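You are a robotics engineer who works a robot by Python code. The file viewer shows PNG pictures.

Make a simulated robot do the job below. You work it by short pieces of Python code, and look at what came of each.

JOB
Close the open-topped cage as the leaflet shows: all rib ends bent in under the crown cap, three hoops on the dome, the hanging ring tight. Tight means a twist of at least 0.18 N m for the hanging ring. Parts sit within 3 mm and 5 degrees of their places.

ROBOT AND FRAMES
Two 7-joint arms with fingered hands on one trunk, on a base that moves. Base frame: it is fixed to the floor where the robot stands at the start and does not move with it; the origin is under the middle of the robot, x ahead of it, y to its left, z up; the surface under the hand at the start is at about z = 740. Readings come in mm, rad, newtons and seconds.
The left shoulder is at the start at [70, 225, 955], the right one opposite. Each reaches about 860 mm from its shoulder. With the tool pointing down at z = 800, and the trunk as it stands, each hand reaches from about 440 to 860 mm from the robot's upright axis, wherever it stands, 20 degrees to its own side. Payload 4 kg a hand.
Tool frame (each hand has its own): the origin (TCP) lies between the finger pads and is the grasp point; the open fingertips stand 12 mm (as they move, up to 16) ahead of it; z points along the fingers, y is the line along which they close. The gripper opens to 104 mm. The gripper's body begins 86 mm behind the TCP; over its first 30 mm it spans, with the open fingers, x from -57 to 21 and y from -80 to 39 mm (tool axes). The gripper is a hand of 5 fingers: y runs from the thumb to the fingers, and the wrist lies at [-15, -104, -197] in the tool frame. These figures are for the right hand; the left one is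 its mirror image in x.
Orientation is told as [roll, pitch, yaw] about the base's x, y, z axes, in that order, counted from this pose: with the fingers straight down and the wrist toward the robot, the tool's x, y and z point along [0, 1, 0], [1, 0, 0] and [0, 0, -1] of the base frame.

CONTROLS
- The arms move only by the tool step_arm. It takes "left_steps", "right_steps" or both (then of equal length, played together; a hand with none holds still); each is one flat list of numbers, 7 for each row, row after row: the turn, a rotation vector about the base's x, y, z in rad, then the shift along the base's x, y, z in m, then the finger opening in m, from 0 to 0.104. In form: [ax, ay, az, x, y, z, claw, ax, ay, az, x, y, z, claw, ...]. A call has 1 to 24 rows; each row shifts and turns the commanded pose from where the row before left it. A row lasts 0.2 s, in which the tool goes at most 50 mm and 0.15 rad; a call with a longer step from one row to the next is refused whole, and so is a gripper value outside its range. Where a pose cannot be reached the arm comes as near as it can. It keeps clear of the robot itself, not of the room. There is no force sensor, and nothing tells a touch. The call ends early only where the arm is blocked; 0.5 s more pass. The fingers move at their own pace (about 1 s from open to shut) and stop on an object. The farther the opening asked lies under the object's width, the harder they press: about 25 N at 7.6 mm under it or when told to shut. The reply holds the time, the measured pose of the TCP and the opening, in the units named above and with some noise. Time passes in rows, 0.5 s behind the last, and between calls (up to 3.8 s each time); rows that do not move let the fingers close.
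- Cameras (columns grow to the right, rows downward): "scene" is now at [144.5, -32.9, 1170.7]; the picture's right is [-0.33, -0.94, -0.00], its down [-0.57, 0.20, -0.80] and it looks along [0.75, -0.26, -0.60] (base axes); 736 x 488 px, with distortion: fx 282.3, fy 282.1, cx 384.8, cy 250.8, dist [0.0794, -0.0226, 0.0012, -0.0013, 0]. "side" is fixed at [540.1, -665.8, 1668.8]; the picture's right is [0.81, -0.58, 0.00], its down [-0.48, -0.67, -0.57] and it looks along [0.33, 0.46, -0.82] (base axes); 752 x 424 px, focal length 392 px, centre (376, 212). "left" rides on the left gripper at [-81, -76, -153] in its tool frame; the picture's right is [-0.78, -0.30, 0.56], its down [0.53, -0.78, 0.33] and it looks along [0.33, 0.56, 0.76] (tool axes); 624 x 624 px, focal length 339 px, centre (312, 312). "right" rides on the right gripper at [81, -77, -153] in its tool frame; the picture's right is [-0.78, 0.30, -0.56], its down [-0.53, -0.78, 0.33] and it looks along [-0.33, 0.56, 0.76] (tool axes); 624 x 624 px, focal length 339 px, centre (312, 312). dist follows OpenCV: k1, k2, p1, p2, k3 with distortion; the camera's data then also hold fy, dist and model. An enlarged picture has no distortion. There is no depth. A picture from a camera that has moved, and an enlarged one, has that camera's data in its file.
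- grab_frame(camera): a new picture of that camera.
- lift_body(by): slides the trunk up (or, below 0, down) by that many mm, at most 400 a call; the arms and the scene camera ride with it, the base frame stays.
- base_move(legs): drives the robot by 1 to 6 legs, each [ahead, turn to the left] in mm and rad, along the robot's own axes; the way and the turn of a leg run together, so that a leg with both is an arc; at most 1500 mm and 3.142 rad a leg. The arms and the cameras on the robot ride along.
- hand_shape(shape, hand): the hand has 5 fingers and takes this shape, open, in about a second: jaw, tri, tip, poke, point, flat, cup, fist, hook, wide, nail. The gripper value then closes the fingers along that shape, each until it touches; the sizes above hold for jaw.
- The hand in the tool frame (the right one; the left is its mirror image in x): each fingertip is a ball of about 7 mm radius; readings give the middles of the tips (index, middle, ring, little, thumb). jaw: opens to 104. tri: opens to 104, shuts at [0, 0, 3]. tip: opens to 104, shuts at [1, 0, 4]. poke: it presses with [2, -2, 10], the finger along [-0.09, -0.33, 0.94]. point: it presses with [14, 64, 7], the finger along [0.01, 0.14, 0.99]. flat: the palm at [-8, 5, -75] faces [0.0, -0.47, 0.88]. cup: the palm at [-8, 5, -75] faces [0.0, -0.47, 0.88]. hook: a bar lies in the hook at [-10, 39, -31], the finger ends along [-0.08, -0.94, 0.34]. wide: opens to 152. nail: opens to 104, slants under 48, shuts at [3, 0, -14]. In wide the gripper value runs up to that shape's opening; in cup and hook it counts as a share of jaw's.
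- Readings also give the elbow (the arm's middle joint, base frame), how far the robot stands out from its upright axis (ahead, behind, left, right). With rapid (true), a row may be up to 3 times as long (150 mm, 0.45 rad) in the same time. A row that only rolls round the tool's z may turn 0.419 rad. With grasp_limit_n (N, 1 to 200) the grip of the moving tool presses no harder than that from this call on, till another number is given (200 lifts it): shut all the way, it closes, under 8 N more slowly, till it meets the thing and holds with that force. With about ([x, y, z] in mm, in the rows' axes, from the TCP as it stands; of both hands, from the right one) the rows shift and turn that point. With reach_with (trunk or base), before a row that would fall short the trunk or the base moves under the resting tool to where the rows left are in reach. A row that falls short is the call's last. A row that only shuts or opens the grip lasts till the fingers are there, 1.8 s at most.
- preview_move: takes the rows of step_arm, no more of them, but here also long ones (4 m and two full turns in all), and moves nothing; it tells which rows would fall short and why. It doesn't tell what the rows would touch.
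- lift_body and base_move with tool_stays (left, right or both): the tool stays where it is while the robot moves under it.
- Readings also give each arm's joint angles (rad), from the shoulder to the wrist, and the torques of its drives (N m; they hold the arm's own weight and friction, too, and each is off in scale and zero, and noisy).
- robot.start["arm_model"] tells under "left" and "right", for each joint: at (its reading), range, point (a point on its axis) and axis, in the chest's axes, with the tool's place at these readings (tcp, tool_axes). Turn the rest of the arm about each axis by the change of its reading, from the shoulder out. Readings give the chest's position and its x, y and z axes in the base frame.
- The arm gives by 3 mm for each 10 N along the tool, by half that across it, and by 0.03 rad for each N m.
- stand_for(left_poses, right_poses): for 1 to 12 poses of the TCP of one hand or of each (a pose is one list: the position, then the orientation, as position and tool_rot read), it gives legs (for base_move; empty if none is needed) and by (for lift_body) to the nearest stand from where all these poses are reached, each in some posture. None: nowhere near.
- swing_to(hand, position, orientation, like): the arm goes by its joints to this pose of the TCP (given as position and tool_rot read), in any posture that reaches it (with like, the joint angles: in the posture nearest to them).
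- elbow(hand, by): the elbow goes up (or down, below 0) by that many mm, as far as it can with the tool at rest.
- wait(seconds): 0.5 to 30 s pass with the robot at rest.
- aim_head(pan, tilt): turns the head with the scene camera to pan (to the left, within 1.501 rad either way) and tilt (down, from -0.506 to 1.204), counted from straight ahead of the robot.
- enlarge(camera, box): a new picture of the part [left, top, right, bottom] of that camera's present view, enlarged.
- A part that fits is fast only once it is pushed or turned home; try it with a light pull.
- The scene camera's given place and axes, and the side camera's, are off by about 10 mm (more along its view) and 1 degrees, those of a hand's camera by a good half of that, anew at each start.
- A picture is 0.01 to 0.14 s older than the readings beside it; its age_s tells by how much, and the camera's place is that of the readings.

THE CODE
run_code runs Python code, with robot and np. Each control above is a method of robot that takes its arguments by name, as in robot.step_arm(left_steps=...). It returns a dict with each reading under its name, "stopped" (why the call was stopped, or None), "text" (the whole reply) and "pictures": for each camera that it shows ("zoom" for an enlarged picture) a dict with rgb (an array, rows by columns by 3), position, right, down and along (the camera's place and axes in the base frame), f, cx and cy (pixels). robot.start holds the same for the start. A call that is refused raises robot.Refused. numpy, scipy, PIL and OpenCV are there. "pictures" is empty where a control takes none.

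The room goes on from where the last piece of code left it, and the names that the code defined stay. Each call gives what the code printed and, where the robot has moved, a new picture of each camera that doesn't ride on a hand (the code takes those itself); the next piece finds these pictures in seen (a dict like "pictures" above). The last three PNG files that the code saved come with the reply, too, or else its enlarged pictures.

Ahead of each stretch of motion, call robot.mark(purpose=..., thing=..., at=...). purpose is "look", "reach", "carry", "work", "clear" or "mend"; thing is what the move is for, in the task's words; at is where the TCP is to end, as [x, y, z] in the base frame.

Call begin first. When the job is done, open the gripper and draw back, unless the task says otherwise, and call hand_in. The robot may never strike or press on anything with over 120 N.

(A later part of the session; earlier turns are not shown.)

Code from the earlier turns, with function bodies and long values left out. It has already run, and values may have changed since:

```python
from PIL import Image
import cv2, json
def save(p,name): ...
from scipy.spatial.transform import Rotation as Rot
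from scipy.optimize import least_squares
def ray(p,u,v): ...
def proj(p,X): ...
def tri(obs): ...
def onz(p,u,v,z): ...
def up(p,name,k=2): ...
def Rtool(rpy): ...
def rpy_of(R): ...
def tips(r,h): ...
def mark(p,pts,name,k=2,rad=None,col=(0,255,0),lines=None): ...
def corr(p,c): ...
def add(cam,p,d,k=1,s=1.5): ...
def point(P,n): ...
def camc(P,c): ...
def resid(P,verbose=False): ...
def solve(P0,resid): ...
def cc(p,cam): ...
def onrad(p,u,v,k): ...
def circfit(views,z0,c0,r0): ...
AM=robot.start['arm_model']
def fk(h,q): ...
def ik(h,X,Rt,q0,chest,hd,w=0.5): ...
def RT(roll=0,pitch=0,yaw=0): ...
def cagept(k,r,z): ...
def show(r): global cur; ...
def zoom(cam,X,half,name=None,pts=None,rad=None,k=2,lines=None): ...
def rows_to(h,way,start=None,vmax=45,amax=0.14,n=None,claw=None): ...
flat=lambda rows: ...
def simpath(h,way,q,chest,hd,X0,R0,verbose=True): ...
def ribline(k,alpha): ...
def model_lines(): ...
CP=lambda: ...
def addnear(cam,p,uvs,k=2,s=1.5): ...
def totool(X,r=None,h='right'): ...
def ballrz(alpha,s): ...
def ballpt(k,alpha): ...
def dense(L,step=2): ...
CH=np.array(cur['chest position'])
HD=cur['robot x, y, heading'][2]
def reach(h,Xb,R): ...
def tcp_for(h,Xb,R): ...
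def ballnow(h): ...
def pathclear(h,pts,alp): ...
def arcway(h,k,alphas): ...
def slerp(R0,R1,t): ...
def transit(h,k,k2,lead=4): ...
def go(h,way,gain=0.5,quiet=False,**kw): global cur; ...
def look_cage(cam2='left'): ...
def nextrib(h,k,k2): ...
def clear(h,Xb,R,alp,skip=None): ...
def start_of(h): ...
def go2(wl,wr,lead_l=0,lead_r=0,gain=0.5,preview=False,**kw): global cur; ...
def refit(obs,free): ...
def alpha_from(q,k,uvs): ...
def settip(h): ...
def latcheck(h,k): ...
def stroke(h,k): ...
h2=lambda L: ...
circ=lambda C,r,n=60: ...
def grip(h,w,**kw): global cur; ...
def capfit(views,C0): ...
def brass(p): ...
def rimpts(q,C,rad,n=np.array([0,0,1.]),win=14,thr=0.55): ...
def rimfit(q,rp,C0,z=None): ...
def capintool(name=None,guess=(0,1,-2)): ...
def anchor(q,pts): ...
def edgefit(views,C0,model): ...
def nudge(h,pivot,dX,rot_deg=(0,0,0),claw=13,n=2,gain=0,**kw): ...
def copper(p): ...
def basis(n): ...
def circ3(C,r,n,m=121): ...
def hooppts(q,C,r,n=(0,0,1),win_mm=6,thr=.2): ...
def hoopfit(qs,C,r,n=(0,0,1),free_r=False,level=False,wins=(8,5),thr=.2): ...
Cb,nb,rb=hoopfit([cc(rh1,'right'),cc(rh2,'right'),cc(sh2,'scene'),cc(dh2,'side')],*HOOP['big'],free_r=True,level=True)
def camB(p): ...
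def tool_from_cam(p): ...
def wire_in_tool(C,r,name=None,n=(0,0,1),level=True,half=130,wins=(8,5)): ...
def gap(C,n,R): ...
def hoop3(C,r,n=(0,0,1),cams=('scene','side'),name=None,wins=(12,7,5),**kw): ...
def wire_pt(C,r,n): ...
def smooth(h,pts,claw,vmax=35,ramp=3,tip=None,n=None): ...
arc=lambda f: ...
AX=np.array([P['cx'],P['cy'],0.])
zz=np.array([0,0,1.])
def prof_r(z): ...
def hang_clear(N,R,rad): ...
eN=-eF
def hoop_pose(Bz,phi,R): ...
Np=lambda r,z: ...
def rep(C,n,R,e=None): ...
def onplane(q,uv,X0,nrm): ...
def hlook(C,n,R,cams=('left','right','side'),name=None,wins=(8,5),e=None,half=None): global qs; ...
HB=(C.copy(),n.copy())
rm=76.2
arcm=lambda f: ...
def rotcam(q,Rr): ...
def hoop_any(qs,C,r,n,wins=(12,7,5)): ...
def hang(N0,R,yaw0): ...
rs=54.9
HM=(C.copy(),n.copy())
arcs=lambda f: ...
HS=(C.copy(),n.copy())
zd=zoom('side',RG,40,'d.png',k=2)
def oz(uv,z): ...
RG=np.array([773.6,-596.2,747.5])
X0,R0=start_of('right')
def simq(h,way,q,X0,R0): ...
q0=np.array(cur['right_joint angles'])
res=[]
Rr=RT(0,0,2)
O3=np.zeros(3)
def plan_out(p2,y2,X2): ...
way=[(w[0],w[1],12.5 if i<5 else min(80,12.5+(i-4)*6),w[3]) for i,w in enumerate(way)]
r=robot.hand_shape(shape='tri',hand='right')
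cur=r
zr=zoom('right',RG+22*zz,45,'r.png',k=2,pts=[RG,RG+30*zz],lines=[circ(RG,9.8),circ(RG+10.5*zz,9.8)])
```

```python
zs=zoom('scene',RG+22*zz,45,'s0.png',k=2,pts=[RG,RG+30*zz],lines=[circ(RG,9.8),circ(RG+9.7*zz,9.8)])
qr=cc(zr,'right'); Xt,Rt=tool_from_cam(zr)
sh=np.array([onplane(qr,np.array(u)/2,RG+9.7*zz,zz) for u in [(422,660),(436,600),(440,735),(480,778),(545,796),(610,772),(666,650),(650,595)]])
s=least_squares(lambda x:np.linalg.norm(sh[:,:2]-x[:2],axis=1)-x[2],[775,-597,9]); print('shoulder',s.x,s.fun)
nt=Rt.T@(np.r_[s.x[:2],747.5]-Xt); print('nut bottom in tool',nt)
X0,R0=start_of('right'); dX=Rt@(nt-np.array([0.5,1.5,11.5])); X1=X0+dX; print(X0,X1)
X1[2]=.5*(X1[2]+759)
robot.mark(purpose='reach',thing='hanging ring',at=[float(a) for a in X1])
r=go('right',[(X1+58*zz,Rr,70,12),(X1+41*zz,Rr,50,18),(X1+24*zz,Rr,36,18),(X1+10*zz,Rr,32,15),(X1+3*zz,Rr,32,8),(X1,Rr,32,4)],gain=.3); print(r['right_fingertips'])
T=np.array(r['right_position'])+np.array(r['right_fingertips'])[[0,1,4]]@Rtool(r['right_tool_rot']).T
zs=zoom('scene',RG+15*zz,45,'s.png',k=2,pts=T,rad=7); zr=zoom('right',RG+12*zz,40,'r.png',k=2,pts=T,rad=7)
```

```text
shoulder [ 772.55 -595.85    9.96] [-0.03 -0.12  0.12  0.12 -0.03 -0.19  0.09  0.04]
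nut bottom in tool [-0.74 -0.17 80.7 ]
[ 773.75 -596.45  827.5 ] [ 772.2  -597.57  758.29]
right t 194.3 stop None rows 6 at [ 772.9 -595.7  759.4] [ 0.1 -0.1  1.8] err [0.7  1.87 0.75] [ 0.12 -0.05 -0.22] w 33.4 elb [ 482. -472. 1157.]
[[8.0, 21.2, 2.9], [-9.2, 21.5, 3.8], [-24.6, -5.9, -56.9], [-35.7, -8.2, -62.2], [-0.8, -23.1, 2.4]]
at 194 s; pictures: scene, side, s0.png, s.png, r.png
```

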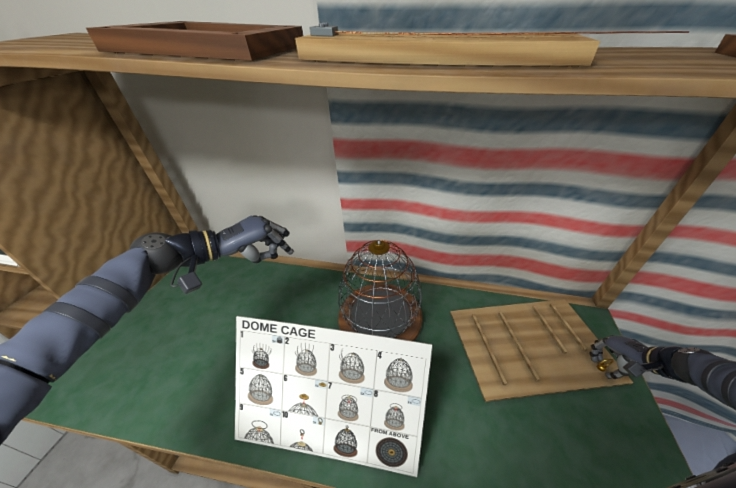

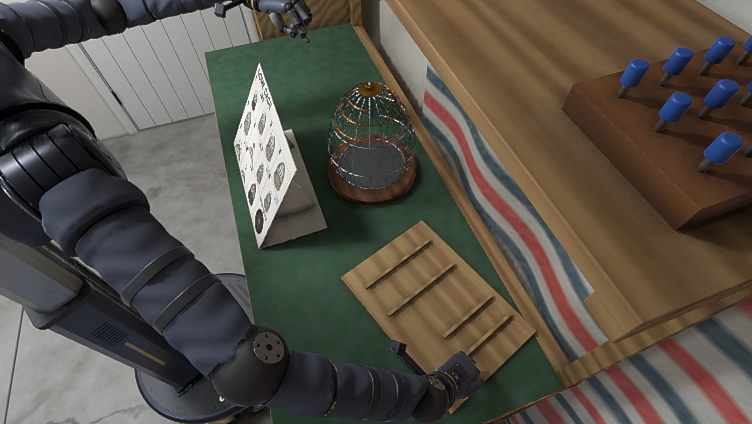

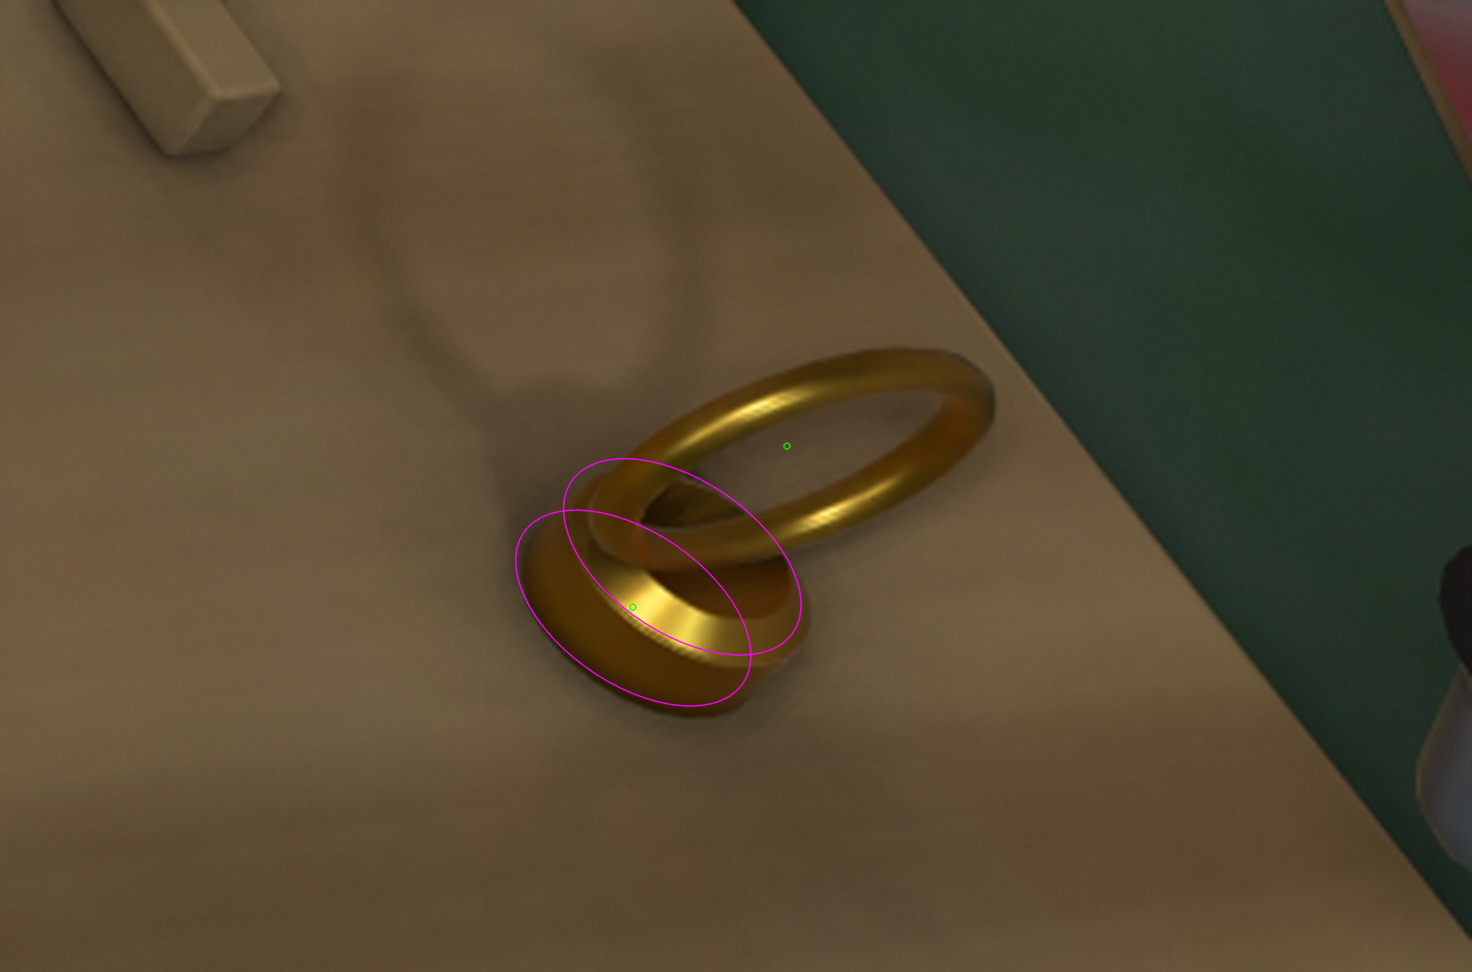

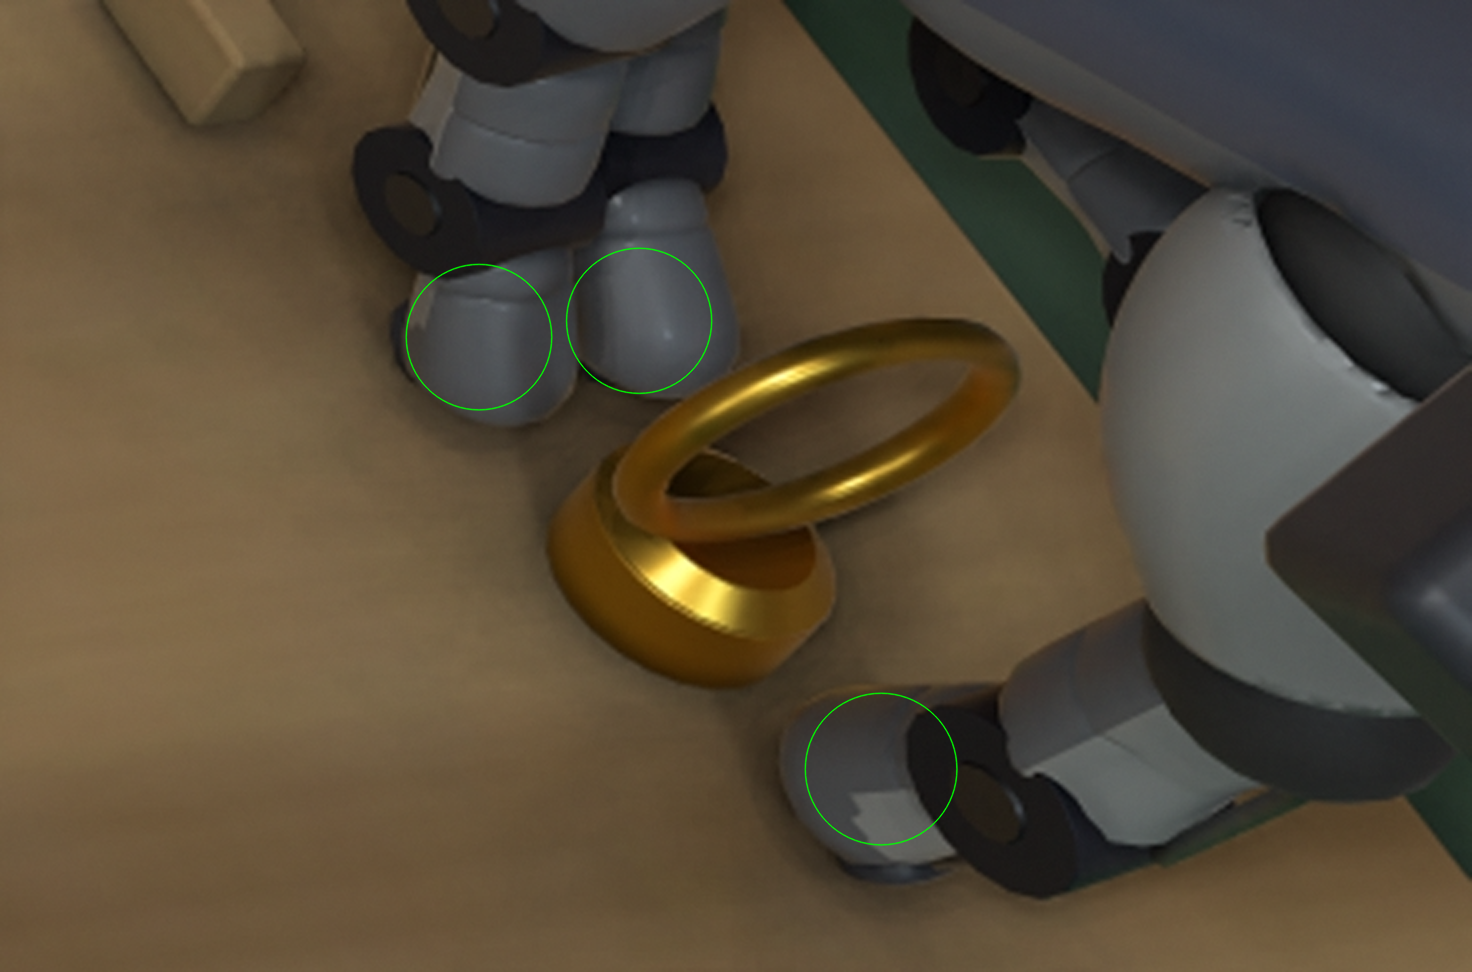

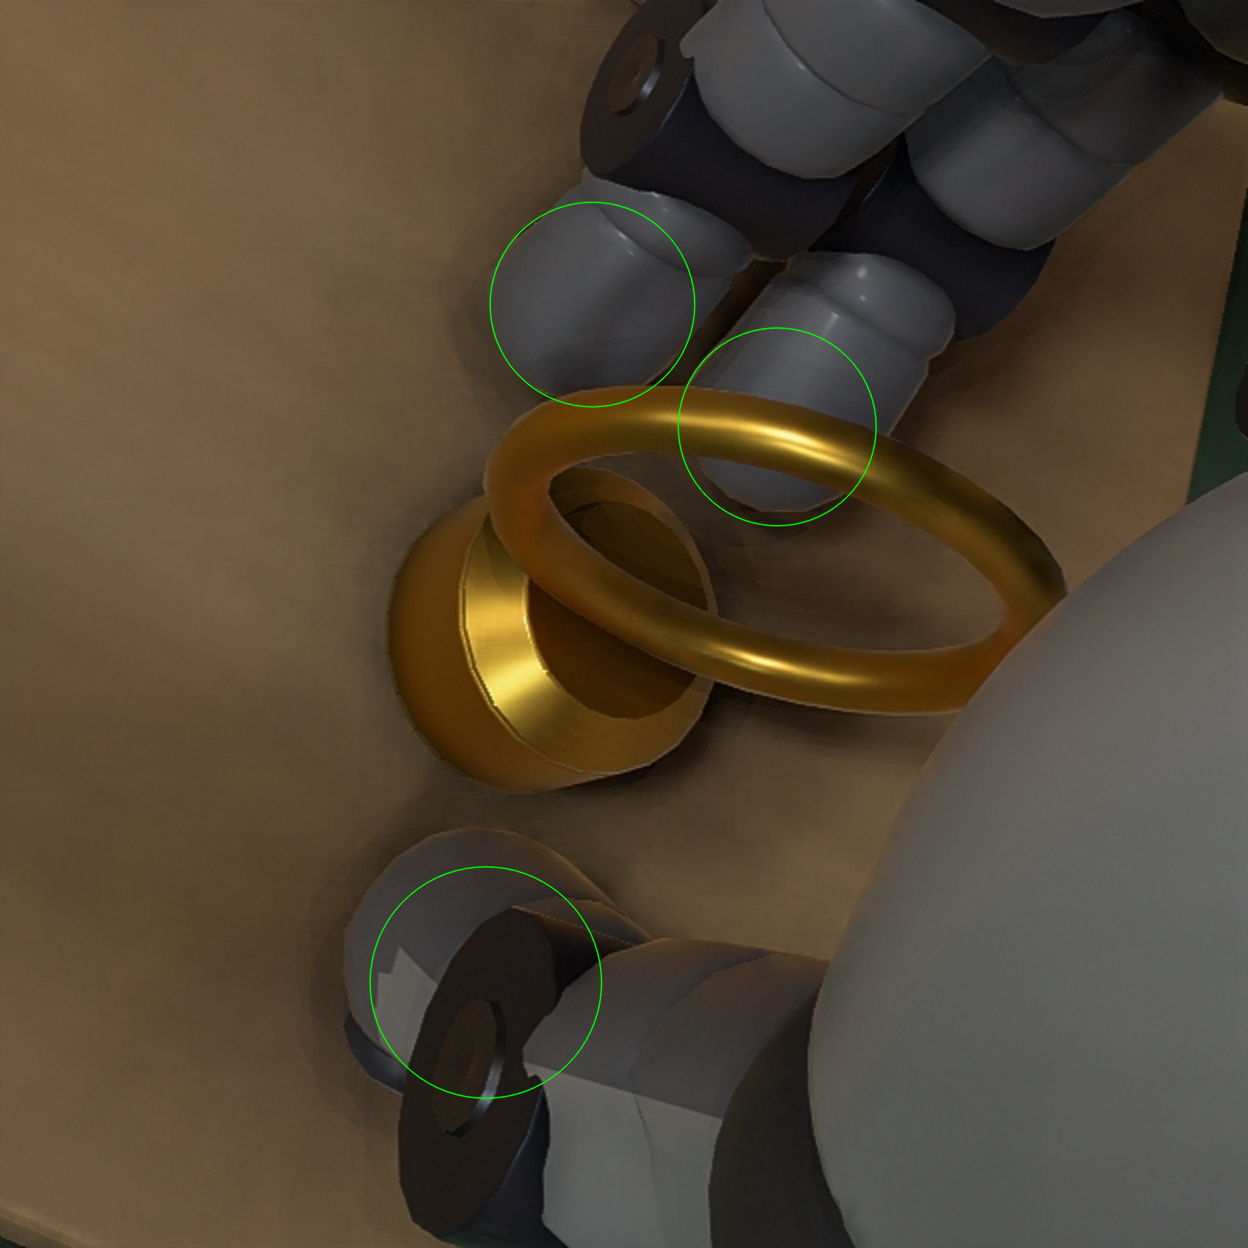

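```python
X0,R0=start_of('right'); X1=X0-1.3*zz
robot.mark(purpose='reach',thing='hanging ring',at=[float(a) for a in X1])
r=go('right',[(X1,R0,26,5),(X1-.01*zz,R0,21,5),(X1-.02*zz,R0,16,5),(X1-.03*zz,R0,12,5),(X1-.04*zz,R0,12,5),(X1-.05*zz,R0,12,5),(X1-.06*zz,R0,12,5)],gain=.3,grasp_limit_n=16); print(r['right_fingertips'],r['right_joint torques'])
T=np.array(r['right_position'])+np.array(r['right_fingertips'])[[0,1,4]]@Rtool(r['right_tool_rot']).T
zs=zoom('scene',RG+15*zz,45,'s.png',k=2,pts=T,rad=7); zr=zoom('right',RG+12*zz,40,'r.png',k=2,pts=T,rad=7)
```

```text
right t 196.2 stop None rows 7 at [ 773.2 -596.1  758.9] [ 0.  -0.3  1.7] err [0.79 0.91 1.39] [-0.03 -0.27 -0.21] w 18.0 elb [ 482. -472. 1158.]
[[8.3, 14.6, 2.9], [-10.9, 14.2, 1.4], [-24.5, -5.2, -65.1], [-36.9, -6.6, -69.6], [0.8, -11.9, 0.9]] [3.91, 17.05, 3.95, -0.55, -0.13, -0.12, 0.0]
at 196 s; pictures: scene, side, s.png, r.png
```

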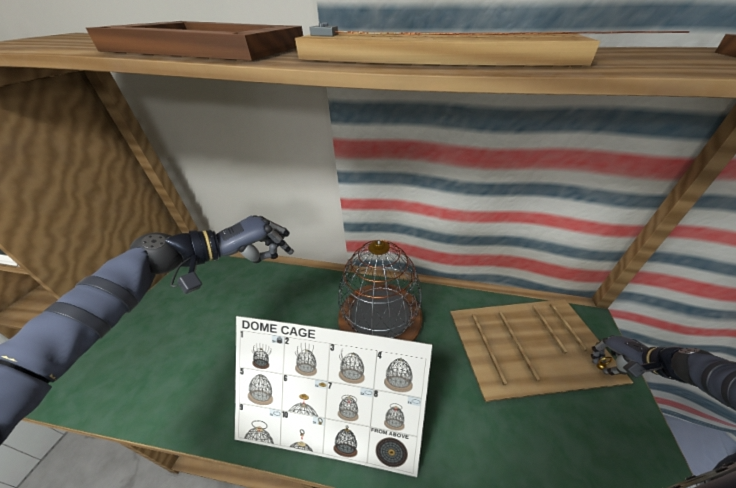

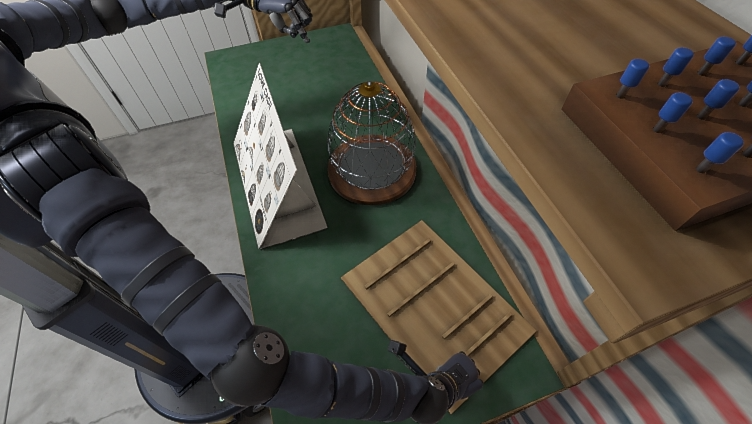

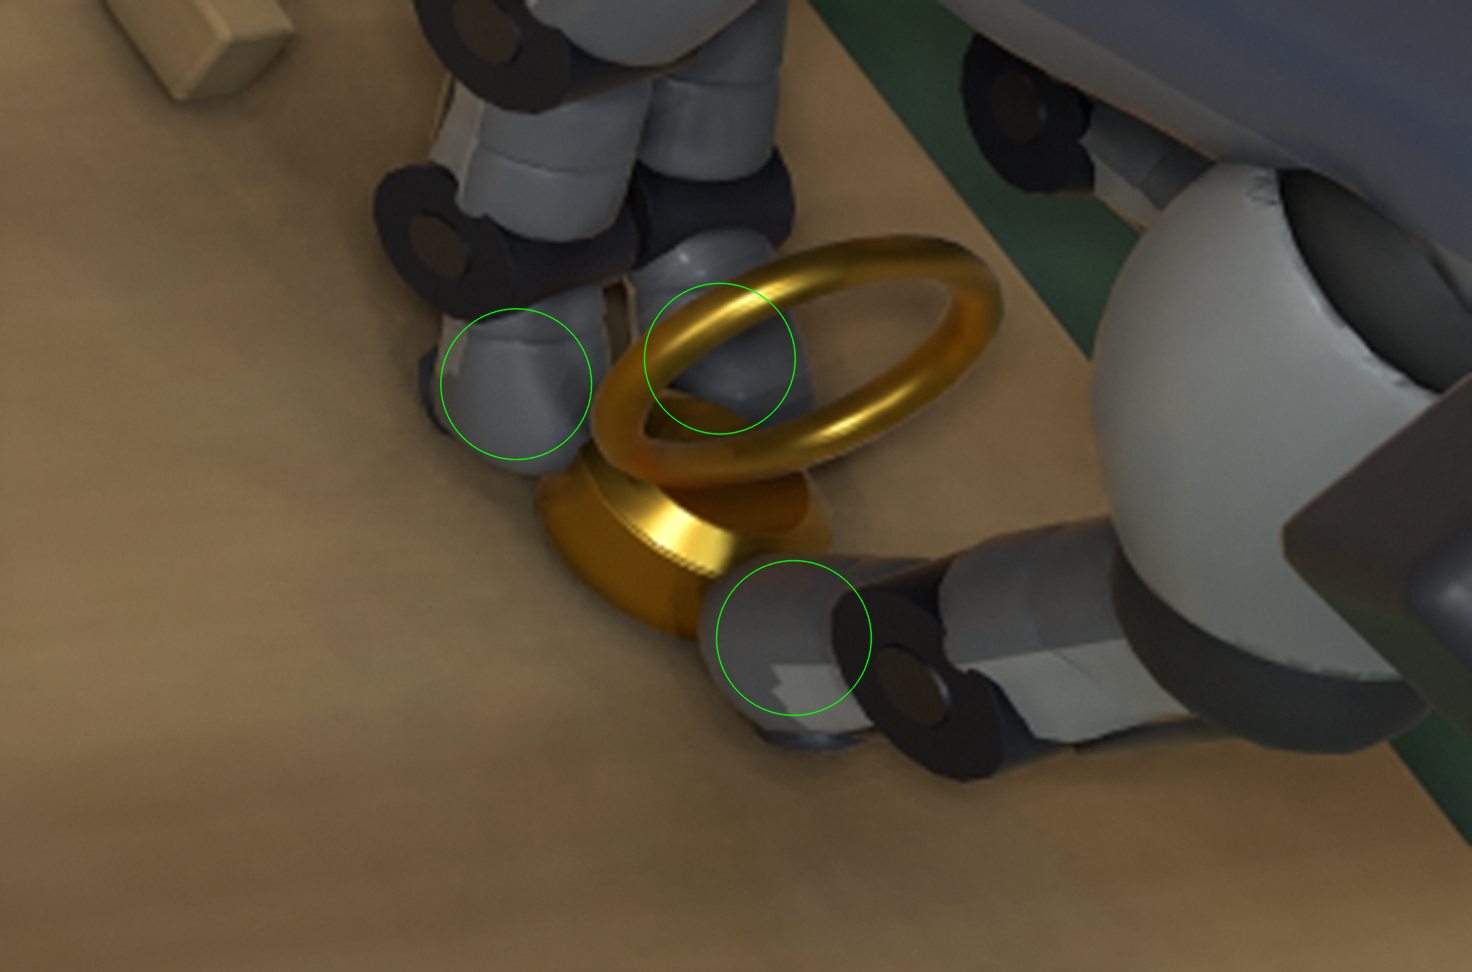

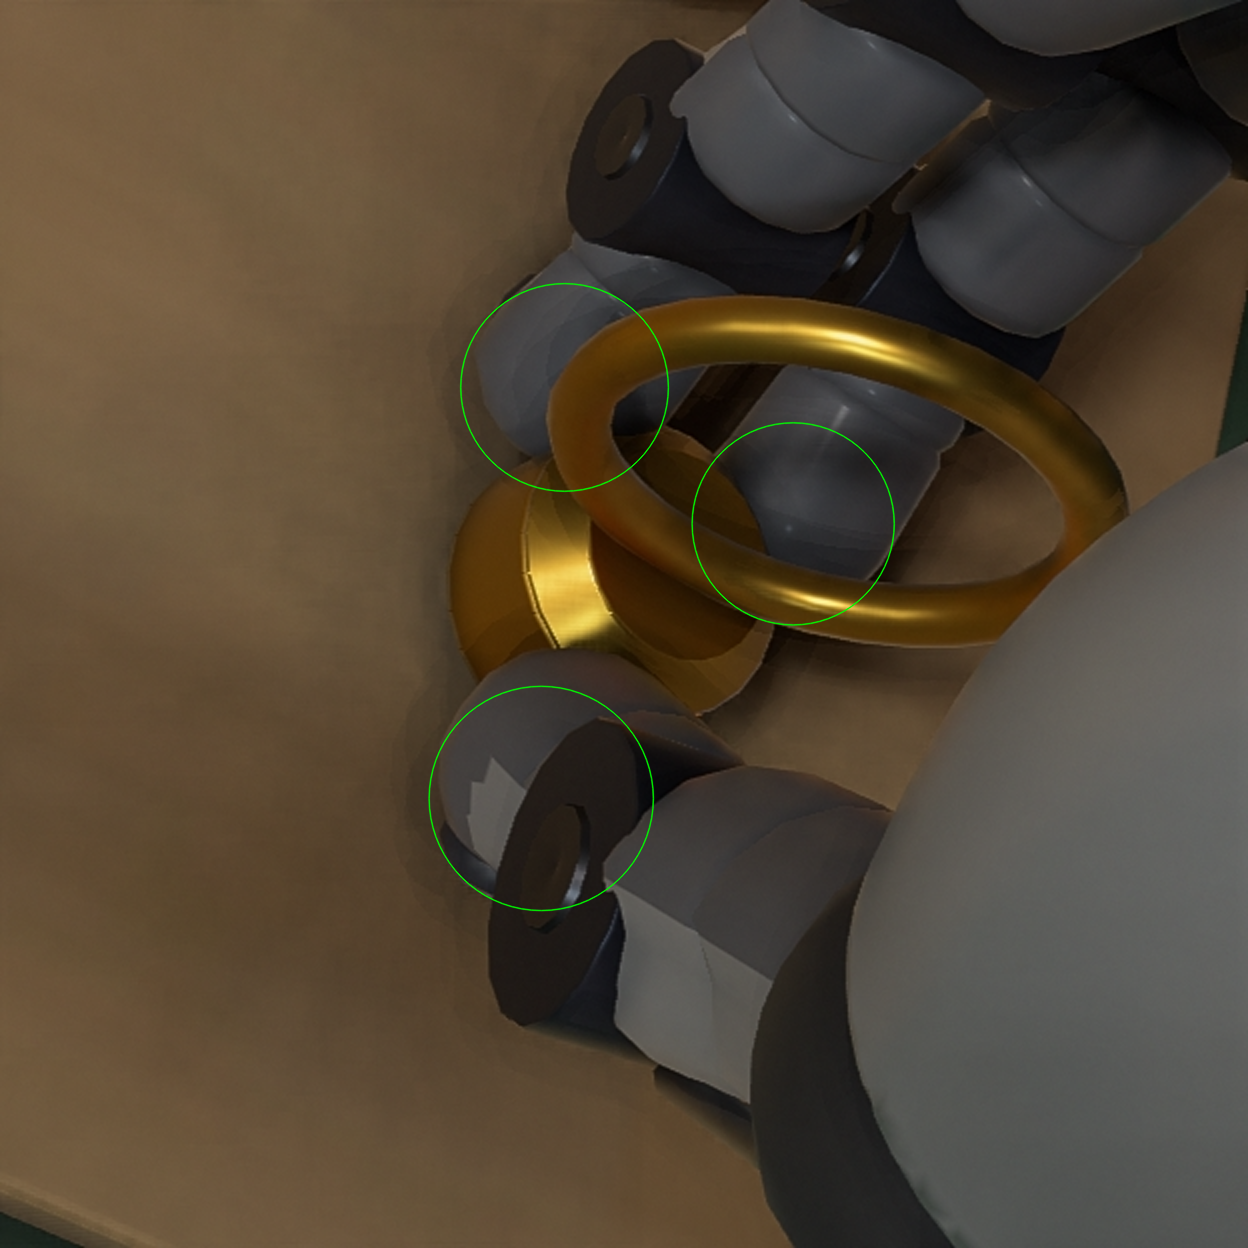

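```python
from scipy import ndimage as ndi
DIM=dict(rn=10.,h1=9.7,h2=12.7,rt=7.,he=28.5,re=15.7,rw=2.)
def ring_sdf(Y,D):
    """Y: points in ring frame (z up from nut bottom, x along the eye's plane, y normal)"""
    rho=np.hypot(Y[...,0],Y[...,1]); z=Y[...,2]
    k=np.array([D['h2']-D['h1'],D['rn']-D['rt']]); k=k/np.linalg.norm(k)
    nut=np.maximum.reduce([rho-D['rn'],-z,z-D['h2'],(rho-D['rn'])*k[0]+(z-D['h1'])*k[1]])
    eye=np.hypot(np.hypot(Y[...,0],z-D['he'])-D['re'],Y[...,1])-D['rw']
    return np.minimum(nut,eye)
def brass_edges(q,thr=.33,step=3):
    im=cv2.GaussianBlur(q['rgb'].astype(np.float32),(0,0),.8); R_,G_,B_=im[...,0],im[...,1],im[...,2]
    m=((B_/(R_+4)<thr)&(G_/(R_+1)>.45))|((R_>150)&(R_-B_>75)&(G_/(R_+1)>.78))
    m=ndi.binary_opening(m,iterations=1); holes=ndi.binary_fill_holes(m)&~m; lab,nl=ndi.label(holes)
    for i in range(1,nl+1):
        if (lab==i).sum()<120: m[lab==i]=True
    cs,_=cv2.findContours(m.astype(np.uint8),cv2.RETR_LIST,cv2.CHAIN_APPROX_NONE)
    return np.vstack([c[::step,0] for c in cs if len(c)>30]).astype(float)+.5,m
def ring_res(rays,X,R,D):
    out=[]
    for o,d in rays:
        t0=(X+R[:,2]*22-o)@d.T; t=t0[:,None]+np.arange(-28,28,.5)[None]
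        Y=(o+d[:,None]*t[...,None]-X)@R; out.append(ring_sdf(Y,D).min(1))
    return out
def ring_fit(qs,X,R,D=None,free=(),gate=(2.5,1.2,.7),prior=(.02,.005),thr=.33):
    D=dict(D or DIM); rays=[];uvs=[]
    for q in qs:
        uv,_=brass_edges(q,thr); d=np.array([ray(q,*u)[1] for u in uv]); rays.append((np.array(q['position'],float),d)); uvs.append(uv)
    x=np.r_[np.zeros(6),[D[k] for k in free]]
    def un(x):
        D2=dict(D); D2.update(dict(zip(free,x[6:]))); return X+x[:3],Rot.from_rotvec(np.radians(x[3:6])).as_matrix()@R,D2
    for g in gate:
        keep=[np.abs(e)<g for e in ring_res(rays,*un(x))]; rr=[(o,d[k]) for (o,d),k in zip(rays,keep)]
        s=least_squares(lambda x:np.r_[np.concatenate(ring_res(rr,*un(x))),x[:3]*prior[0],x[3:6]*prior[1]],x,loss='soft_l1',f_scale=.15,diff_step=None,x_scale=1.); x=s.x
    X2,R2,D2=un(x); print('ring',X2,'tilt(x,y)',np.degrees(np.arcsin(R2[:2,2])),'normal yaw',round(np.degrees(np.arctan2(R2[1,1],R2[0,1])),1),'n',[int(k.sum()) for k in keep],'rms',round(float(np.std(s.fun)),2),{k:round(D2[k],2) for k in free})
    return X2,R2,D2
def ring_R(yaw): 
    a=np.radians(yaw); y=np.array([np.cos(a),np.sin(a),0]); return np.c_[np.cross(y,zz),y,zz]
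def ring_lines(X,R,D=None):
    D=D or DIM
    return [circ3(X,D['rn'],R[:,2]),circ3(X+R[:,2]*D['h1'],D['rn'],R[:,2]),circ3(X+R[:,2]*D['h2'],D['rt'],R[:,2]),circ3(X+R[:,2]*D['he'],D['re'],R[:,1])]
Xd,Rd,_=ring_fit([cc(zd,'side')],RG,ring_R(2),free=('re','rw'),prior=(.5,.5))
qr=cc(zr,'right'); qsn=cc(zs,'scene')
X2,R2,D2=ring_fit([qr,qsn],RG+[1,-1,0],ring_R(2),free=('re','rw','he'))
X3,R3,D3=ring_fit([qr],X2,R2,D2); X4,R4,D4=ring_fit([qsn],X2,R2,D2,prior=(.3,.005))
mark(qr,None,'r.png',k=2,lines=ring_lines(X3,R3,D3)); mark(qsn,None,'s.png',k=2,lines=ring_lines(X4,R4,D3))
Image.fromarray((brass_edges(qr)[1]*255).astype(np.uint8)).save('m.png')
Xt,Rt=tool_from_cam(zr); print('in tool',Rt.T@(X3-Xt),Rt.T@R3[:,2])
```

```text
ring [ 774.03 -596.36  747.48] tilt(x,y) [0.06 0.63] normal yaw 3.1 n [175] rms 0.13 {'re': np.float64(15.86), 'rw': np.float64(1.72)}
ring [ 777.13 -599.7   745.6 ] tilt(x,y) [-2.69  7.43] normal yaw 6.4 n [191, 183] rms 0.34 {'re': np.float64(17.49), 'rw': np.float64(1.33), 'he': np.float64(29.81)}
ring [ 776.06 -597.39  749.99] tilt(x,y) [-3.54  7.28] normal yaw 3.4 n [210] rms 0.39 {}
ring [ 777.26 -600.35  744.87] tilt(x,y) [-2.3   7.24] normal yaw 7.8 n [197] rms 0.36 {}
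in tool [-0.69  2.63 10.02] [ 0.13 -0.05 -0.99]
at 196 s; pictures: r.png, s.png, m.png
```

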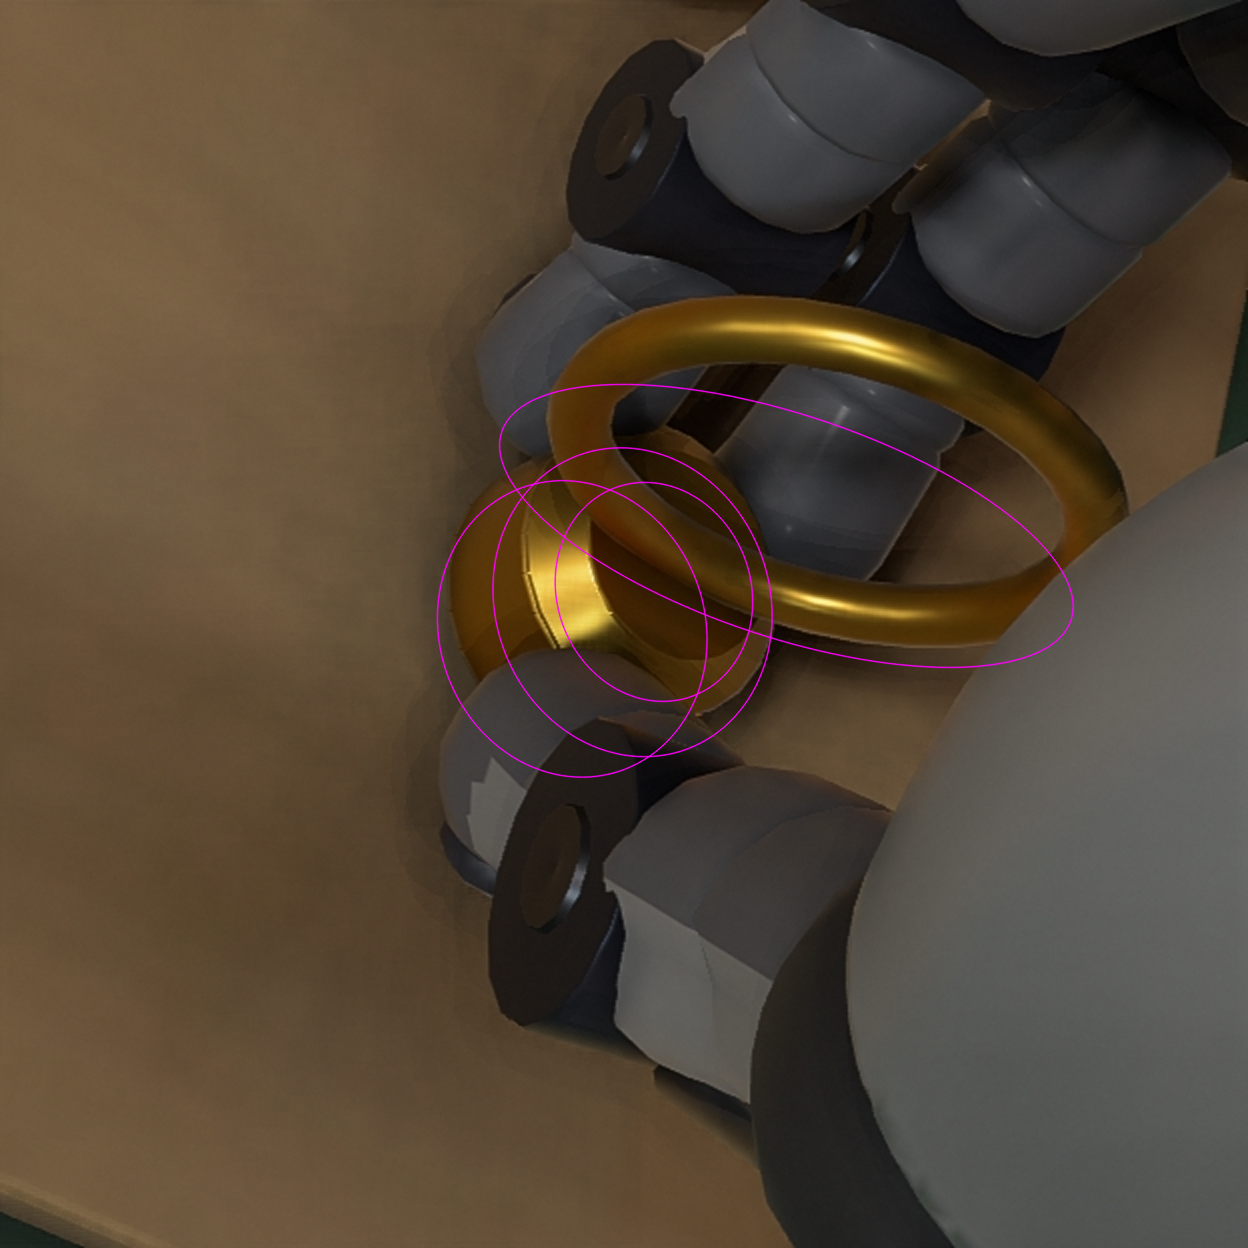

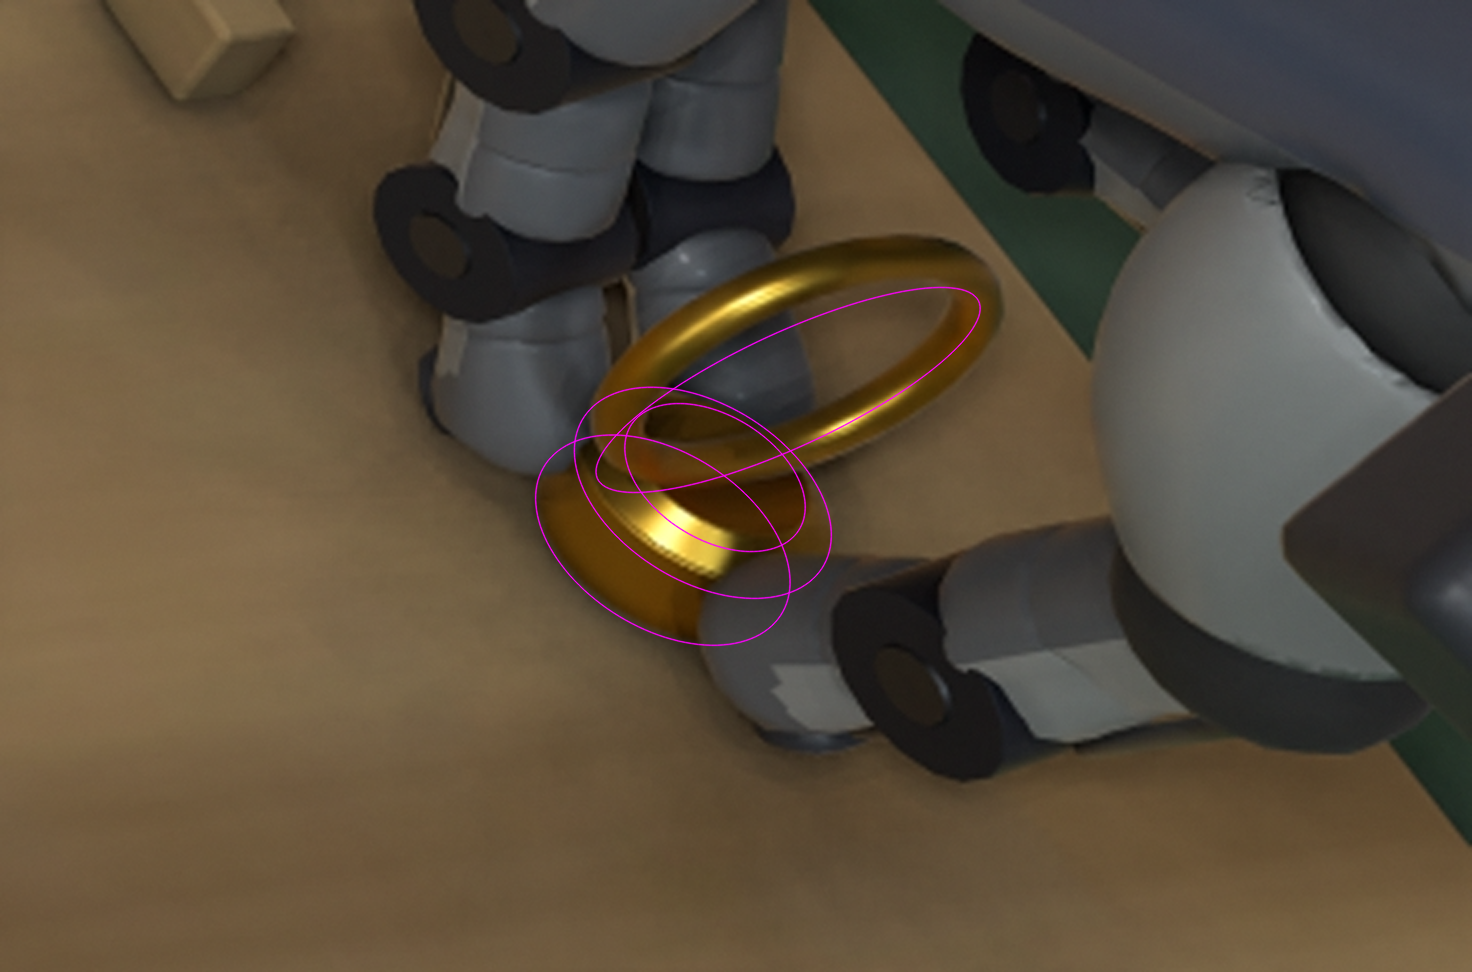

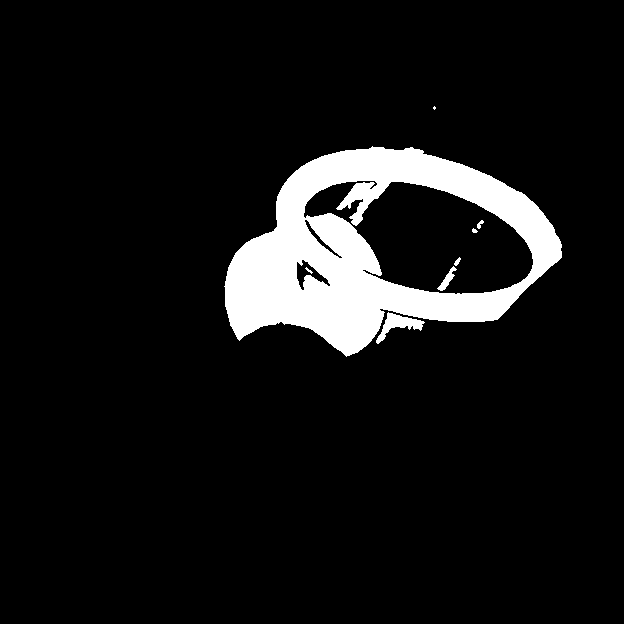

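```python
def ring_pts(views,X,R,D=None,free=(),shift=.3):
    """views: (q,{class:[uv]}); later cameras get a free small shift"""
    D=dict(D or DIM); t=np.linspace(0,2*np.pi,721)[:,None]; nv=len(views)
    def un(x):
        D2=dict(D); D2.update(dict(zip(free,x[6:6+len(free)]))); return X+x[:3],Rot.from_rotvec(np.radians(x[3:6])).as_matrix()@R,D2
    def f(x):
        X2,R2,D2=un(x); L=dict(zip(['bot','sh','top','eye'],[circ3(X2,D2['rn'],R2[:,2],721),circ3(X2+R2[:,2]*D2['h1'],D2['rn'],R2[:,2],721),circ3(X2+R2[:,2]*D2['h2'],D2['rt'],R2[:,2],721),circ3(X2+R2[:,2]*D2['he'],D2['re'],R2[:,1],721)])); out=[]
        for j,(q,d) in enumerate(views):
            sc=((X2-q['position'])@q['along'])/q['f']; off=x[6+len(free)+2*(j-1):][:2]/sc if j else 0
            for key,uvs in d.items():
                pr=proj(q,L[key])[:-1]+off
                for uv in np.array(uvs)/2:
                    i=np.linalg.norm(pr-uv,axis=1).argmin(); tg=pr[(i+1)%720]-pr[i-1]; tg/=np.linalg.norm(tg); out.append((tg[0]*(uv[1]-pr[i,1])-tg[1]*(uv[0]-pr[i,0]))*sc)
        return np.r_[out,x[6+len(free):]*shift*.3,x[:3]*.01]
    s=least_squares(f,np.r_[np.zeros(6),[D[k] for k in free],np.zeros(2*(nv-1))]); X2,R2,D2=un(s.x)
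    print('ring',X2,'tilt(x,y)',np.degrees(np.arcsin(R2[:2,2])),'normal yaw',round(np.degrees(np.arctan2(R2[1,1],R2[0,1])),1),'rms',round(float(np.std(s.fun)),2),{k:round(D2[k],2) for k in free},s.x[6+len(free):])
    return X2,R2,D2
vr=(qr,dict(eye=[(582,420),(650,347),(760,328),(900,355),(1030,425),(1095,510),(1045,590),(930,615),(800,595),(680,540),(605,472)],sh=[(524,560),(535,605),(555,645),(700,713),(760,670),(773,628),(530,490)],bot=[(450,580),(458,640),(478,676),(470,502)],top=[(592,560),(610,615),(660,652),(700,660),(750,635)]))
vs=(qsn,dict(eye=[(620,410),(680,345),(780,285),(900,258),(978,300),(930,375),(820,438),(690,462)],bot=[(538,505),(560,560),(620,610),(690,636)],sh=[(590,485),(640,537),(710,574),(832,535)],top=[(680,508),(740,533),(790,530),(810,500)]))
X2,R2,D2=ring_pts([vr,vs],RG+[3,-2,0],ring_R(5),free=('he','re','h1','h2','rt'))
X3,R3,D3=ring_fit([qr],X2,R2,D2,free=('rw',),gate=(1.,.6))
mark(qr,None,'r.png',k=2,lines=ring_lines(X2,R2,D2)); mark(qsn,None,'s.png',k=2,lines=ring_lines(X2,R2,D2))
Xt,Rt=tool_from_cam(zr); print('in tool',Rt.T@(X2-Xt),Rt.T@R2[:,2],Rt.T@R2[:,1])
```

```text
ring [ 777.82 -596.78  750.07] tilt(x,y) [3.28 1.22] normal yaw 2.1 rms 0.14 {'he': np.float64(29.29), 're': np.float64(15.74), 'h1': np.float64(9.43), 'h2': np.float64(12.6), 'rt': np.float64(7.07)} [1.25 3.22]
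ring [ 777.1  -596.89  750.14] tilt(x,y) [4.42 1.7 ] normal yaw 2.5 n [425] rms 0.18 {'rw': np.float64(1.75)}
in tool [-0.13  4.4   9.95] [ 0.02  0.06 -1.  ] [0.01 1.   0.06]
at 196 s; pictures: r.png, s.png
```

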